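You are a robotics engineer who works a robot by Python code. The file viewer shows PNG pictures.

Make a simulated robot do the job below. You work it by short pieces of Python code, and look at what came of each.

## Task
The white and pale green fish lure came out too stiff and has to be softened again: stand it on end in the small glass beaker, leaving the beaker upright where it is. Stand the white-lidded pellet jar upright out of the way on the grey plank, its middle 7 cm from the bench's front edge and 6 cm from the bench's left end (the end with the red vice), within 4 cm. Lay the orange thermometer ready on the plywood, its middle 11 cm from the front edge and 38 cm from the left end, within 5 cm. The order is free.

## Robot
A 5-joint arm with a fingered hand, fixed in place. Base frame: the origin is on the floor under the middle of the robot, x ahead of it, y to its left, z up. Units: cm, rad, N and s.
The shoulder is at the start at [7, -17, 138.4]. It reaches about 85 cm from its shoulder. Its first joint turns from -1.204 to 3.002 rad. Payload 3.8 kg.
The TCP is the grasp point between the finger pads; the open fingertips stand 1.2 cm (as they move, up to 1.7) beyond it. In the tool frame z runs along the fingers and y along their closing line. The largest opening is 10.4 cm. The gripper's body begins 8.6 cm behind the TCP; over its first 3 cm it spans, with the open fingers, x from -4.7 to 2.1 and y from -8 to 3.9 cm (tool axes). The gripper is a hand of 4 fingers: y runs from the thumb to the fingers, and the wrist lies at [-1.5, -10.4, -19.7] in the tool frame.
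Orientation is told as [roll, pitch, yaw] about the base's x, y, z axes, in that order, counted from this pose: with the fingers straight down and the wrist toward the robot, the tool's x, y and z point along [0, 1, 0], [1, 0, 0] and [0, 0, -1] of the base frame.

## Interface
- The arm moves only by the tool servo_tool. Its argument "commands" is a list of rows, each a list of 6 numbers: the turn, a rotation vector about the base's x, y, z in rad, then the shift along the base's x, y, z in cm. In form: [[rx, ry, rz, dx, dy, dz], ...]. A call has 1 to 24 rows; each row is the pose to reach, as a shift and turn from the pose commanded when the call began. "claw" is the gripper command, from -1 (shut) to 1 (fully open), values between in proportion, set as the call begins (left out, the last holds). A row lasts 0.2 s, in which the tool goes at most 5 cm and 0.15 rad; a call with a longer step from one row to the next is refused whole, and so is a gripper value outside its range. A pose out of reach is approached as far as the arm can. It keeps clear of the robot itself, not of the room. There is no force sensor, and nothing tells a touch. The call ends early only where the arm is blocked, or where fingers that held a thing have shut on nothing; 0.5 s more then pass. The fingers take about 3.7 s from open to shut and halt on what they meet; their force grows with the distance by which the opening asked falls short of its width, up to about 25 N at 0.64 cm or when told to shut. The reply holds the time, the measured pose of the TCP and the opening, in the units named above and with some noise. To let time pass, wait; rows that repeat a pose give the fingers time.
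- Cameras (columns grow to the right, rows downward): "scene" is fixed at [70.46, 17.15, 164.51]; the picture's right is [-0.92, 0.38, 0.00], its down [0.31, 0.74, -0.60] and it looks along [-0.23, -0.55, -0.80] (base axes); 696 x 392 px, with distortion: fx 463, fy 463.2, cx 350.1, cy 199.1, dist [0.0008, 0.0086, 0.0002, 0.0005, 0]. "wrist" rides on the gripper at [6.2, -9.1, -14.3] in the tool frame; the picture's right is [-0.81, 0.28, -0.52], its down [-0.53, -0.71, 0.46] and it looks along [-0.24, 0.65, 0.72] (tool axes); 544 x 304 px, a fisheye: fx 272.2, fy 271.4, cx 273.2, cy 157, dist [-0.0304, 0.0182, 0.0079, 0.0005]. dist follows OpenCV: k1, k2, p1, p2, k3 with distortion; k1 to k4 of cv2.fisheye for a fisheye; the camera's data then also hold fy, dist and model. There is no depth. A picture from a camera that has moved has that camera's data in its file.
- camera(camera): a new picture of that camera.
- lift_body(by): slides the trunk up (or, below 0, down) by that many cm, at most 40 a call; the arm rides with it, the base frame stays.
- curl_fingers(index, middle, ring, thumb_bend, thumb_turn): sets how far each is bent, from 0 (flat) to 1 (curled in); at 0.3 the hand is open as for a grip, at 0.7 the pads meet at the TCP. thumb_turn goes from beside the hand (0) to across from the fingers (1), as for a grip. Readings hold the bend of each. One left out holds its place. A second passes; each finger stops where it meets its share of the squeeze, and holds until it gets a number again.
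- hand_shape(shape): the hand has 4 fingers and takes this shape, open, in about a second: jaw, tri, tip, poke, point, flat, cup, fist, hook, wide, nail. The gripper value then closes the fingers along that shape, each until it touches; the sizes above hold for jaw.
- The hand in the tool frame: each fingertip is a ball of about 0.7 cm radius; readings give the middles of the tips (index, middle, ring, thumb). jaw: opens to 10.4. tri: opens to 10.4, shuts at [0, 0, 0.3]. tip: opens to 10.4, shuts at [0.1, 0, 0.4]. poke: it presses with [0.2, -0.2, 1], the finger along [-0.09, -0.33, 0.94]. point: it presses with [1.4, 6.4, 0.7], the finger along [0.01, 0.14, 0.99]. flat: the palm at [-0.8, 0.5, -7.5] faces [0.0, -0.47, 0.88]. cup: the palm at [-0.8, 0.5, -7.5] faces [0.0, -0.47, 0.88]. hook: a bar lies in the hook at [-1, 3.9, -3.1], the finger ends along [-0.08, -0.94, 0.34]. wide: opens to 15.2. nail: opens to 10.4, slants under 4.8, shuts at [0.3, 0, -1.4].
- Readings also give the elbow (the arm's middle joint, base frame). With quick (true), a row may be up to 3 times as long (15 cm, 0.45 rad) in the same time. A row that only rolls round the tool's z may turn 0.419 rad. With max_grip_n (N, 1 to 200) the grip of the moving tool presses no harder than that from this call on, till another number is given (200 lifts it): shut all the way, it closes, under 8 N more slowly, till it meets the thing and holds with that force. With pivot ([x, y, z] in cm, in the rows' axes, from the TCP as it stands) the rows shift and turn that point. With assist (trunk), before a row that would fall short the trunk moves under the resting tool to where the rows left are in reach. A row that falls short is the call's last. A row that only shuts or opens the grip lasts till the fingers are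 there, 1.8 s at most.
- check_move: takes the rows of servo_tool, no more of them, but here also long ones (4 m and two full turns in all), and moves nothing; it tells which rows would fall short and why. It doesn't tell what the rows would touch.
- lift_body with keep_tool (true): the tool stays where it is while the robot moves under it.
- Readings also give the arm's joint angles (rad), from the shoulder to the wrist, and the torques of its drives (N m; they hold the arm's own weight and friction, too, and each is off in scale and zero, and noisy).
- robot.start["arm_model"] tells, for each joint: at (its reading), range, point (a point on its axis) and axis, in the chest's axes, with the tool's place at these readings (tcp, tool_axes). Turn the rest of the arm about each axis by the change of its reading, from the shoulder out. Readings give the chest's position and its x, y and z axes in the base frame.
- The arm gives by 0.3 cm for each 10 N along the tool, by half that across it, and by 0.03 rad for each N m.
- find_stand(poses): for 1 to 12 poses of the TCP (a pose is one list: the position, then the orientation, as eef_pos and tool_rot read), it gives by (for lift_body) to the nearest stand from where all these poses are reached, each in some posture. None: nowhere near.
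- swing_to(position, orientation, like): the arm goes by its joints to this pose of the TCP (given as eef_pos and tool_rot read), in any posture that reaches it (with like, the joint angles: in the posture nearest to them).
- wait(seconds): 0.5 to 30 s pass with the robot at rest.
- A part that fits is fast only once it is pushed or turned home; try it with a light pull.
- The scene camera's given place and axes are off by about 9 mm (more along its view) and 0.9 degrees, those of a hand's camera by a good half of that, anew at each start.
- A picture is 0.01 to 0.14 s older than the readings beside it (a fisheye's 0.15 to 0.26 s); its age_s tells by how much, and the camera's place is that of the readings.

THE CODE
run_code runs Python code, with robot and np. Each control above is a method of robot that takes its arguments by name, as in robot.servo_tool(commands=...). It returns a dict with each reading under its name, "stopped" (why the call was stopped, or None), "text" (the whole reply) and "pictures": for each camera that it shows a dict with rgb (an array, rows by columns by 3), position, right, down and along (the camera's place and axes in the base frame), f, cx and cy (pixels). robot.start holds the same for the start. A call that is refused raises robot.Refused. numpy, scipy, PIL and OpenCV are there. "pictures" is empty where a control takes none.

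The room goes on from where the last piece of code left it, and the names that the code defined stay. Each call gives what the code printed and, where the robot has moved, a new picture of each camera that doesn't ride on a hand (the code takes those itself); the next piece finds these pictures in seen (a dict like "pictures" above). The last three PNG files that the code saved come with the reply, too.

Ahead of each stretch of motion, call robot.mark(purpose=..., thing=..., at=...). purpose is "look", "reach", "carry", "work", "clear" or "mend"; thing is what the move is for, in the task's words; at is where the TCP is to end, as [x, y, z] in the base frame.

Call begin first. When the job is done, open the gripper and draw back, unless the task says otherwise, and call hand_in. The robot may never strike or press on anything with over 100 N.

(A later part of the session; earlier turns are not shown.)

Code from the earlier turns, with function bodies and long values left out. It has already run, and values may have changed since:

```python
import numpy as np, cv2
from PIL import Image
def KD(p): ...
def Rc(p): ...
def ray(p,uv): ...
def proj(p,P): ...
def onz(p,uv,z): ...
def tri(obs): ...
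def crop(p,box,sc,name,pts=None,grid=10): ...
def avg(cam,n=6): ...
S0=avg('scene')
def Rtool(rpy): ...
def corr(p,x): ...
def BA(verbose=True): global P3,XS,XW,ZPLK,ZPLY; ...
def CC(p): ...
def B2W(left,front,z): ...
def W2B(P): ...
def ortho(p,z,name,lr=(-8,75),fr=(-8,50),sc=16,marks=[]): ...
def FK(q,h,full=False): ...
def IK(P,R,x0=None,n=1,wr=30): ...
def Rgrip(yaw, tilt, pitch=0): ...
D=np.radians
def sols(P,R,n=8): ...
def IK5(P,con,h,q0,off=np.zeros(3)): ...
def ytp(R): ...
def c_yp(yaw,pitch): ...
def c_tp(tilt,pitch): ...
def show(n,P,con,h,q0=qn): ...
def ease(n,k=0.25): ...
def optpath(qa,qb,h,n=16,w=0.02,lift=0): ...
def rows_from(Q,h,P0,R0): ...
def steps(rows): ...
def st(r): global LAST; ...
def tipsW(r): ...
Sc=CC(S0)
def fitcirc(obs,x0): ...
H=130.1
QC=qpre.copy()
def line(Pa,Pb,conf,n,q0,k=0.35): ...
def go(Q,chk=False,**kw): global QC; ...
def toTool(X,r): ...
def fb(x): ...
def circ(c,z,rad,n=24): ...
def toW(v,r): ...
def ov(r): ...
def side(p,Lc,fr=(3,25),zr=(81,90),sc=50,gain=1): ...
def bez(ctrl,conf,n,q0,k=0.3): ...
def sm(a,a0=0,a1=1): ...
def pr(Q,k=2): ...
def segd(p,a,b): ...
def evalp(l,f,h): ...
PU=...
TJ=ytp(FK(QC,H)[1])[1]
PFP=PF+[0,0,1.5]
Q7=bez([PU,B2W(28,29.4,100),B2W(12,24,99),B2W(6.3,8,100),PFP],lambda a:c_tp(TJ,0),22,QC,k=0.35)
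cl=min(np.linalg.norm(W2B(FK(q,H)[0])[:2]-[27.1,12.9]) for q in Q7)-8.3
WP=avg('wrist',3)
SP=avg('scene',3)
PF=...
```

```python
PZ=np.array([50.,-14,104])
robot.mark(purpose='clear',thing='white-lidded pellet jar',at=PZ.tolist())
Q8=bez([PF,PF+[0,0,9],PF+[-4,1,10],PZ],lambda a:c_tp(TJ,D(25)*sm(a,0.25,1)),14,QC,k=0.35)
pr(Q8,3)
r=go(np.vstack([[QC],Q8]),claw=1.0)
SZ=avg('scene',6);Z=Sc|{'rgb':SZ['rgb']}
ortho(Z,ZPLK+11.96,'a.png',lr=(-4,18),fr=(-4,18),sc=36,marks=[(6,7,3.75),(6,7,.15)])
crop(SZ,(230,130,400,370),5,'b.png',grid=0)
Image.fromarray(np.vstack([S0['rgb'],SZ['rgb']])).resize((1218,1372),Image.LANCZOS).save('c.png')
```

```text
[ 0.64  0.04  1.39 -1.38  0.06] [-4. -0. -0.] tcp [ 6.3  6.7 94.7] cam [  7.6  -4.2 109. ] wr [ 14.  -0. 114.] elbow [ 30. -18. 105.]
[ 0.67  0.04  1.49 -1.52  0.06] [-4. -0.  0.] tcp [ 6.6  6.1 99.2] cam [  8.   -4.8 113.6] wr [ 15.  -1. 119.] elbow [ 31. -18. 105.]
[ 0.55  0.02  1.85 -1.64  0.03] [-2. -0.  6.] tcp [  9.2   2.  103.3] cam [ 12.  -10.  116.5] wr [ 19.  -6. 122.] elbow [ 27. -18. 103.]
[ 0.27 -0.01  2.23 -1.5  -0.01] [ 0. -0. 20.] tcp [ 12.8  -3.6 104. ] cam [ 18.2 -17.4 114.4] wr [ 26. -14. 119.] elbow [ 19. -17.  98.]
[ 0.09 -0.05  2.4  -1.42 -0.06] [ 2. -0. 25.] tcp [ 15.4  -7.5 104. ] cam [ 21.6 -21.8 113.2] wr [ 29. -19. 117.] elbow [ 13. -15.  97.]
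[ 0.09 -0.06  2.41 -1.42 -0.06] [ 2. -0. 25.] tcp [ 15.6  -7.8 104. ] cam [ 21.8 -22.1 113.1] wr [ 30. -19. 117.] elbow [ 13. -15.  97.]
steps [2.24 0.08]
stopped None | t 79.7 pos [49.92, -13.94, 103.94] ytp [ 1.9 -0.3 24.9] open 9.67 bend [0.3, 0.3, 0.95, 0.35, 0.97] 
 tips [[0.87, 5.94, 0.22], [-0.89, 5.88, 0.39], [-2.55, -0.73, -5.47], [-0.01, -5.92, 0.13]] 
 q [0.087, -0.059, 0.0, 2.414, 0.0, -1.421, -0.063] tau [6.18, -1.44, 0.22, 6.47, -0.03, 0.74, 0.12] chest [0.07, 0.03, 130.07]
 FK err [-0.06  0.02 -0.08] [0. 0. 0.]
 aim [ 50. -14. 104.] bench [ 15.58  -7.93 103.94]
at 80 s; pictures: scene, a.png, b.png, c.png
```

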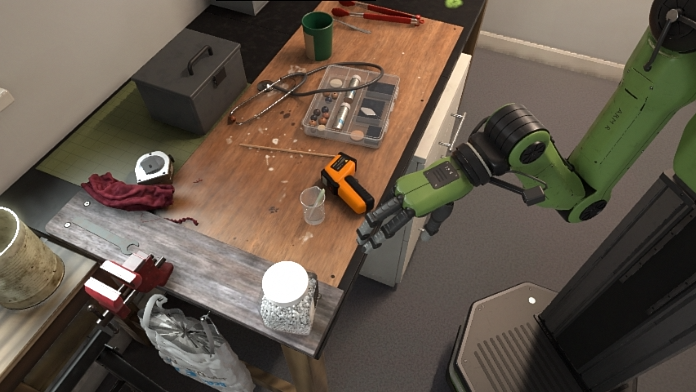

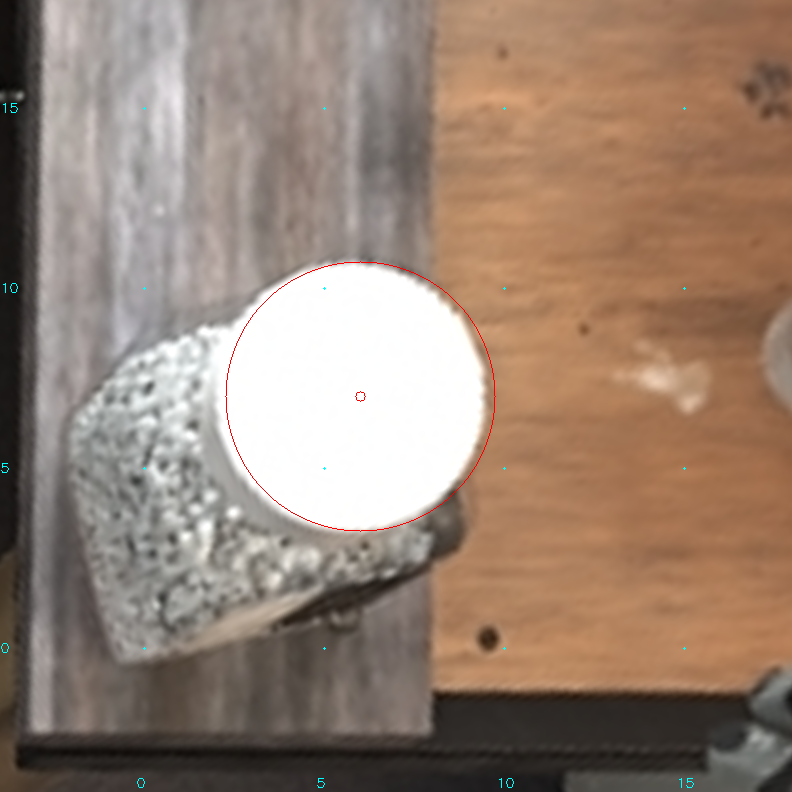

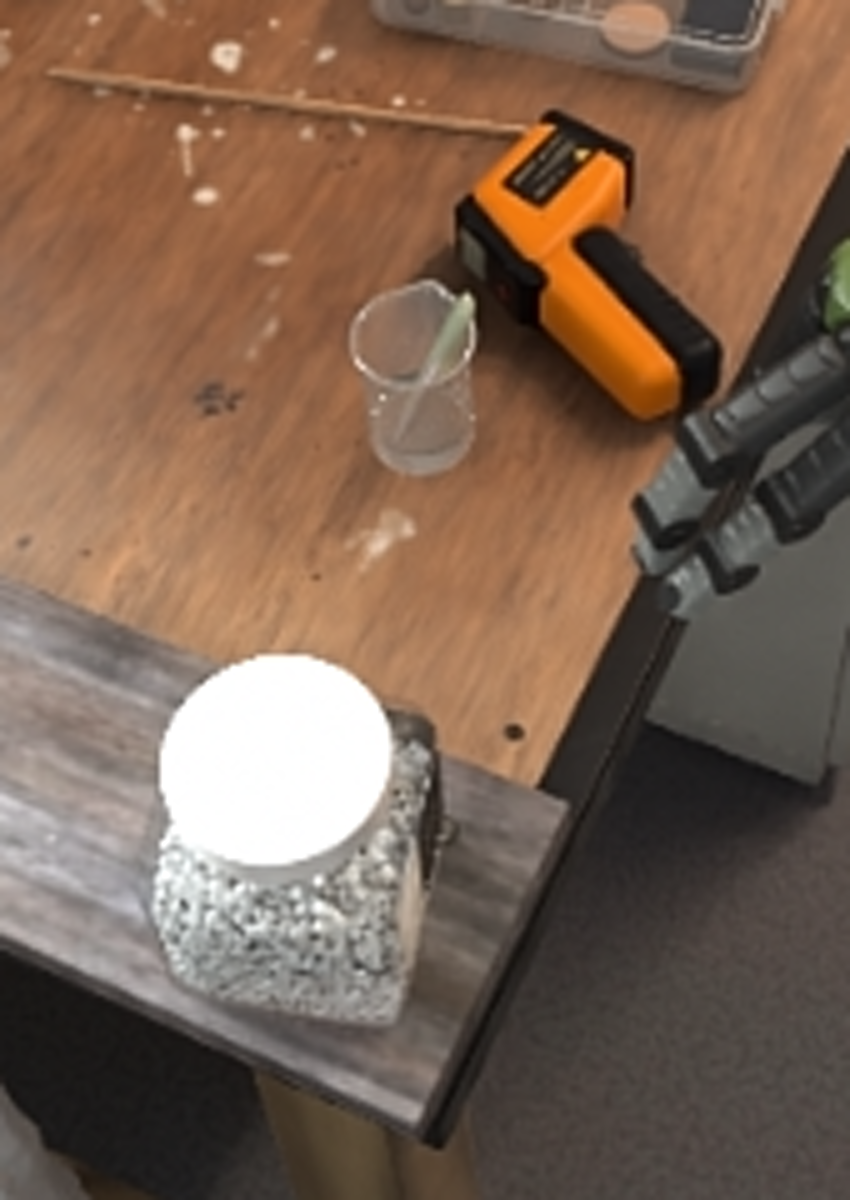

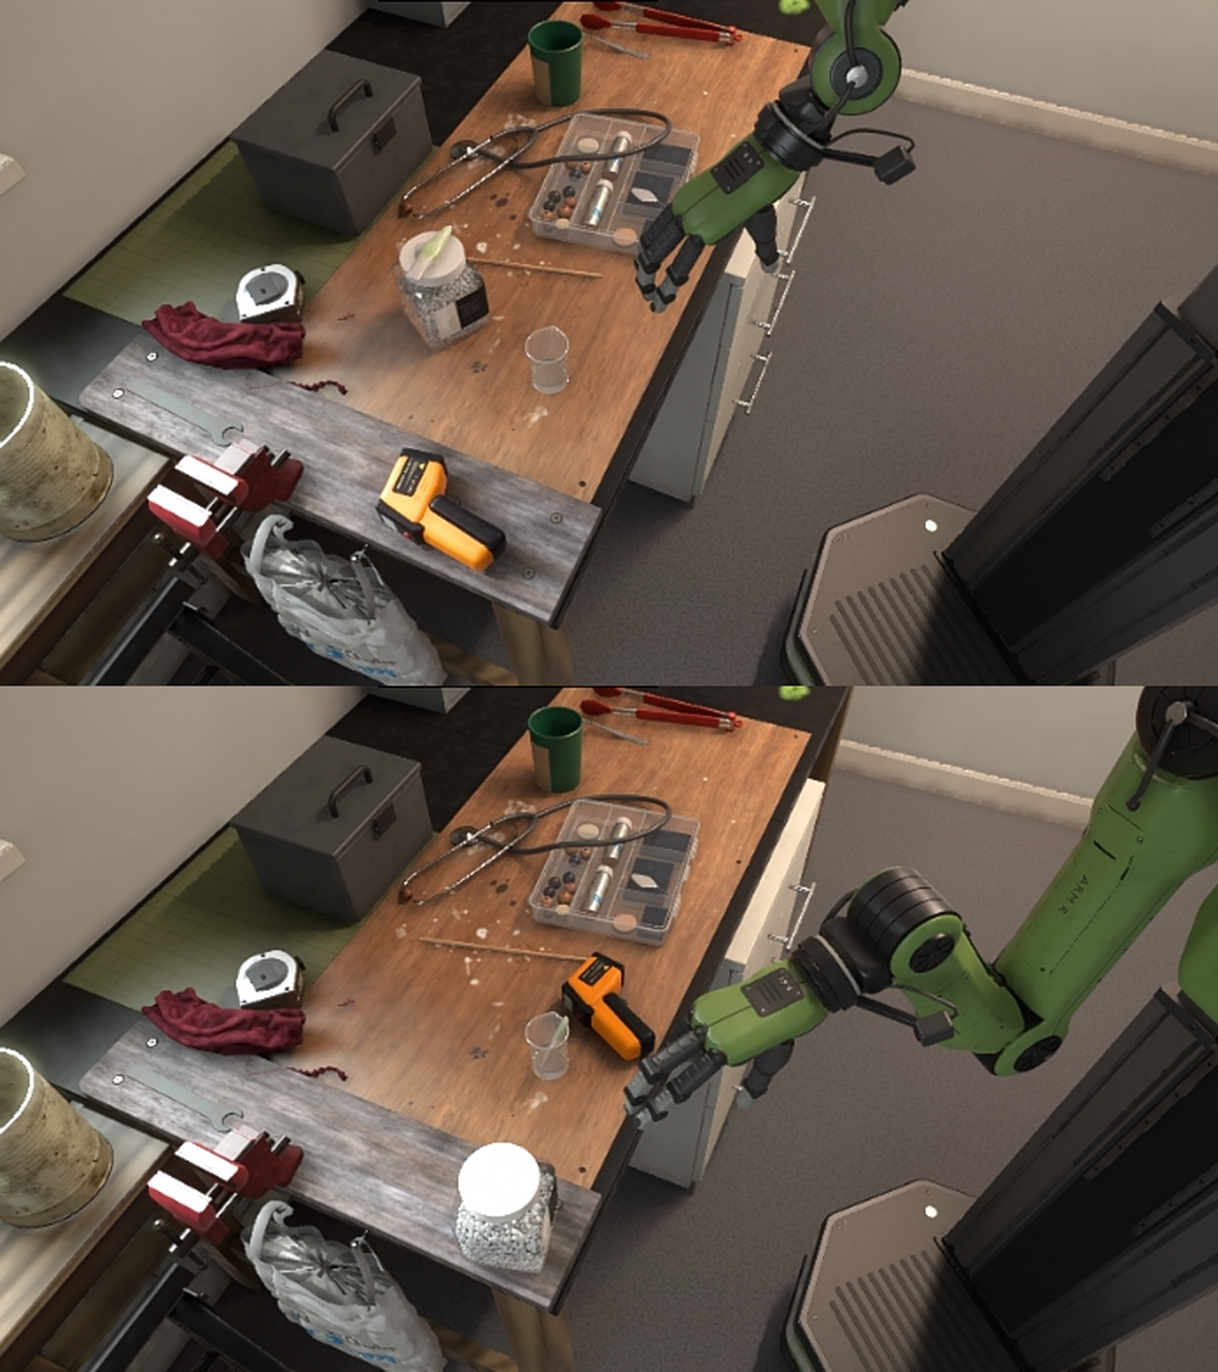

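Request:
hand_in()

```text
Handed in.
```

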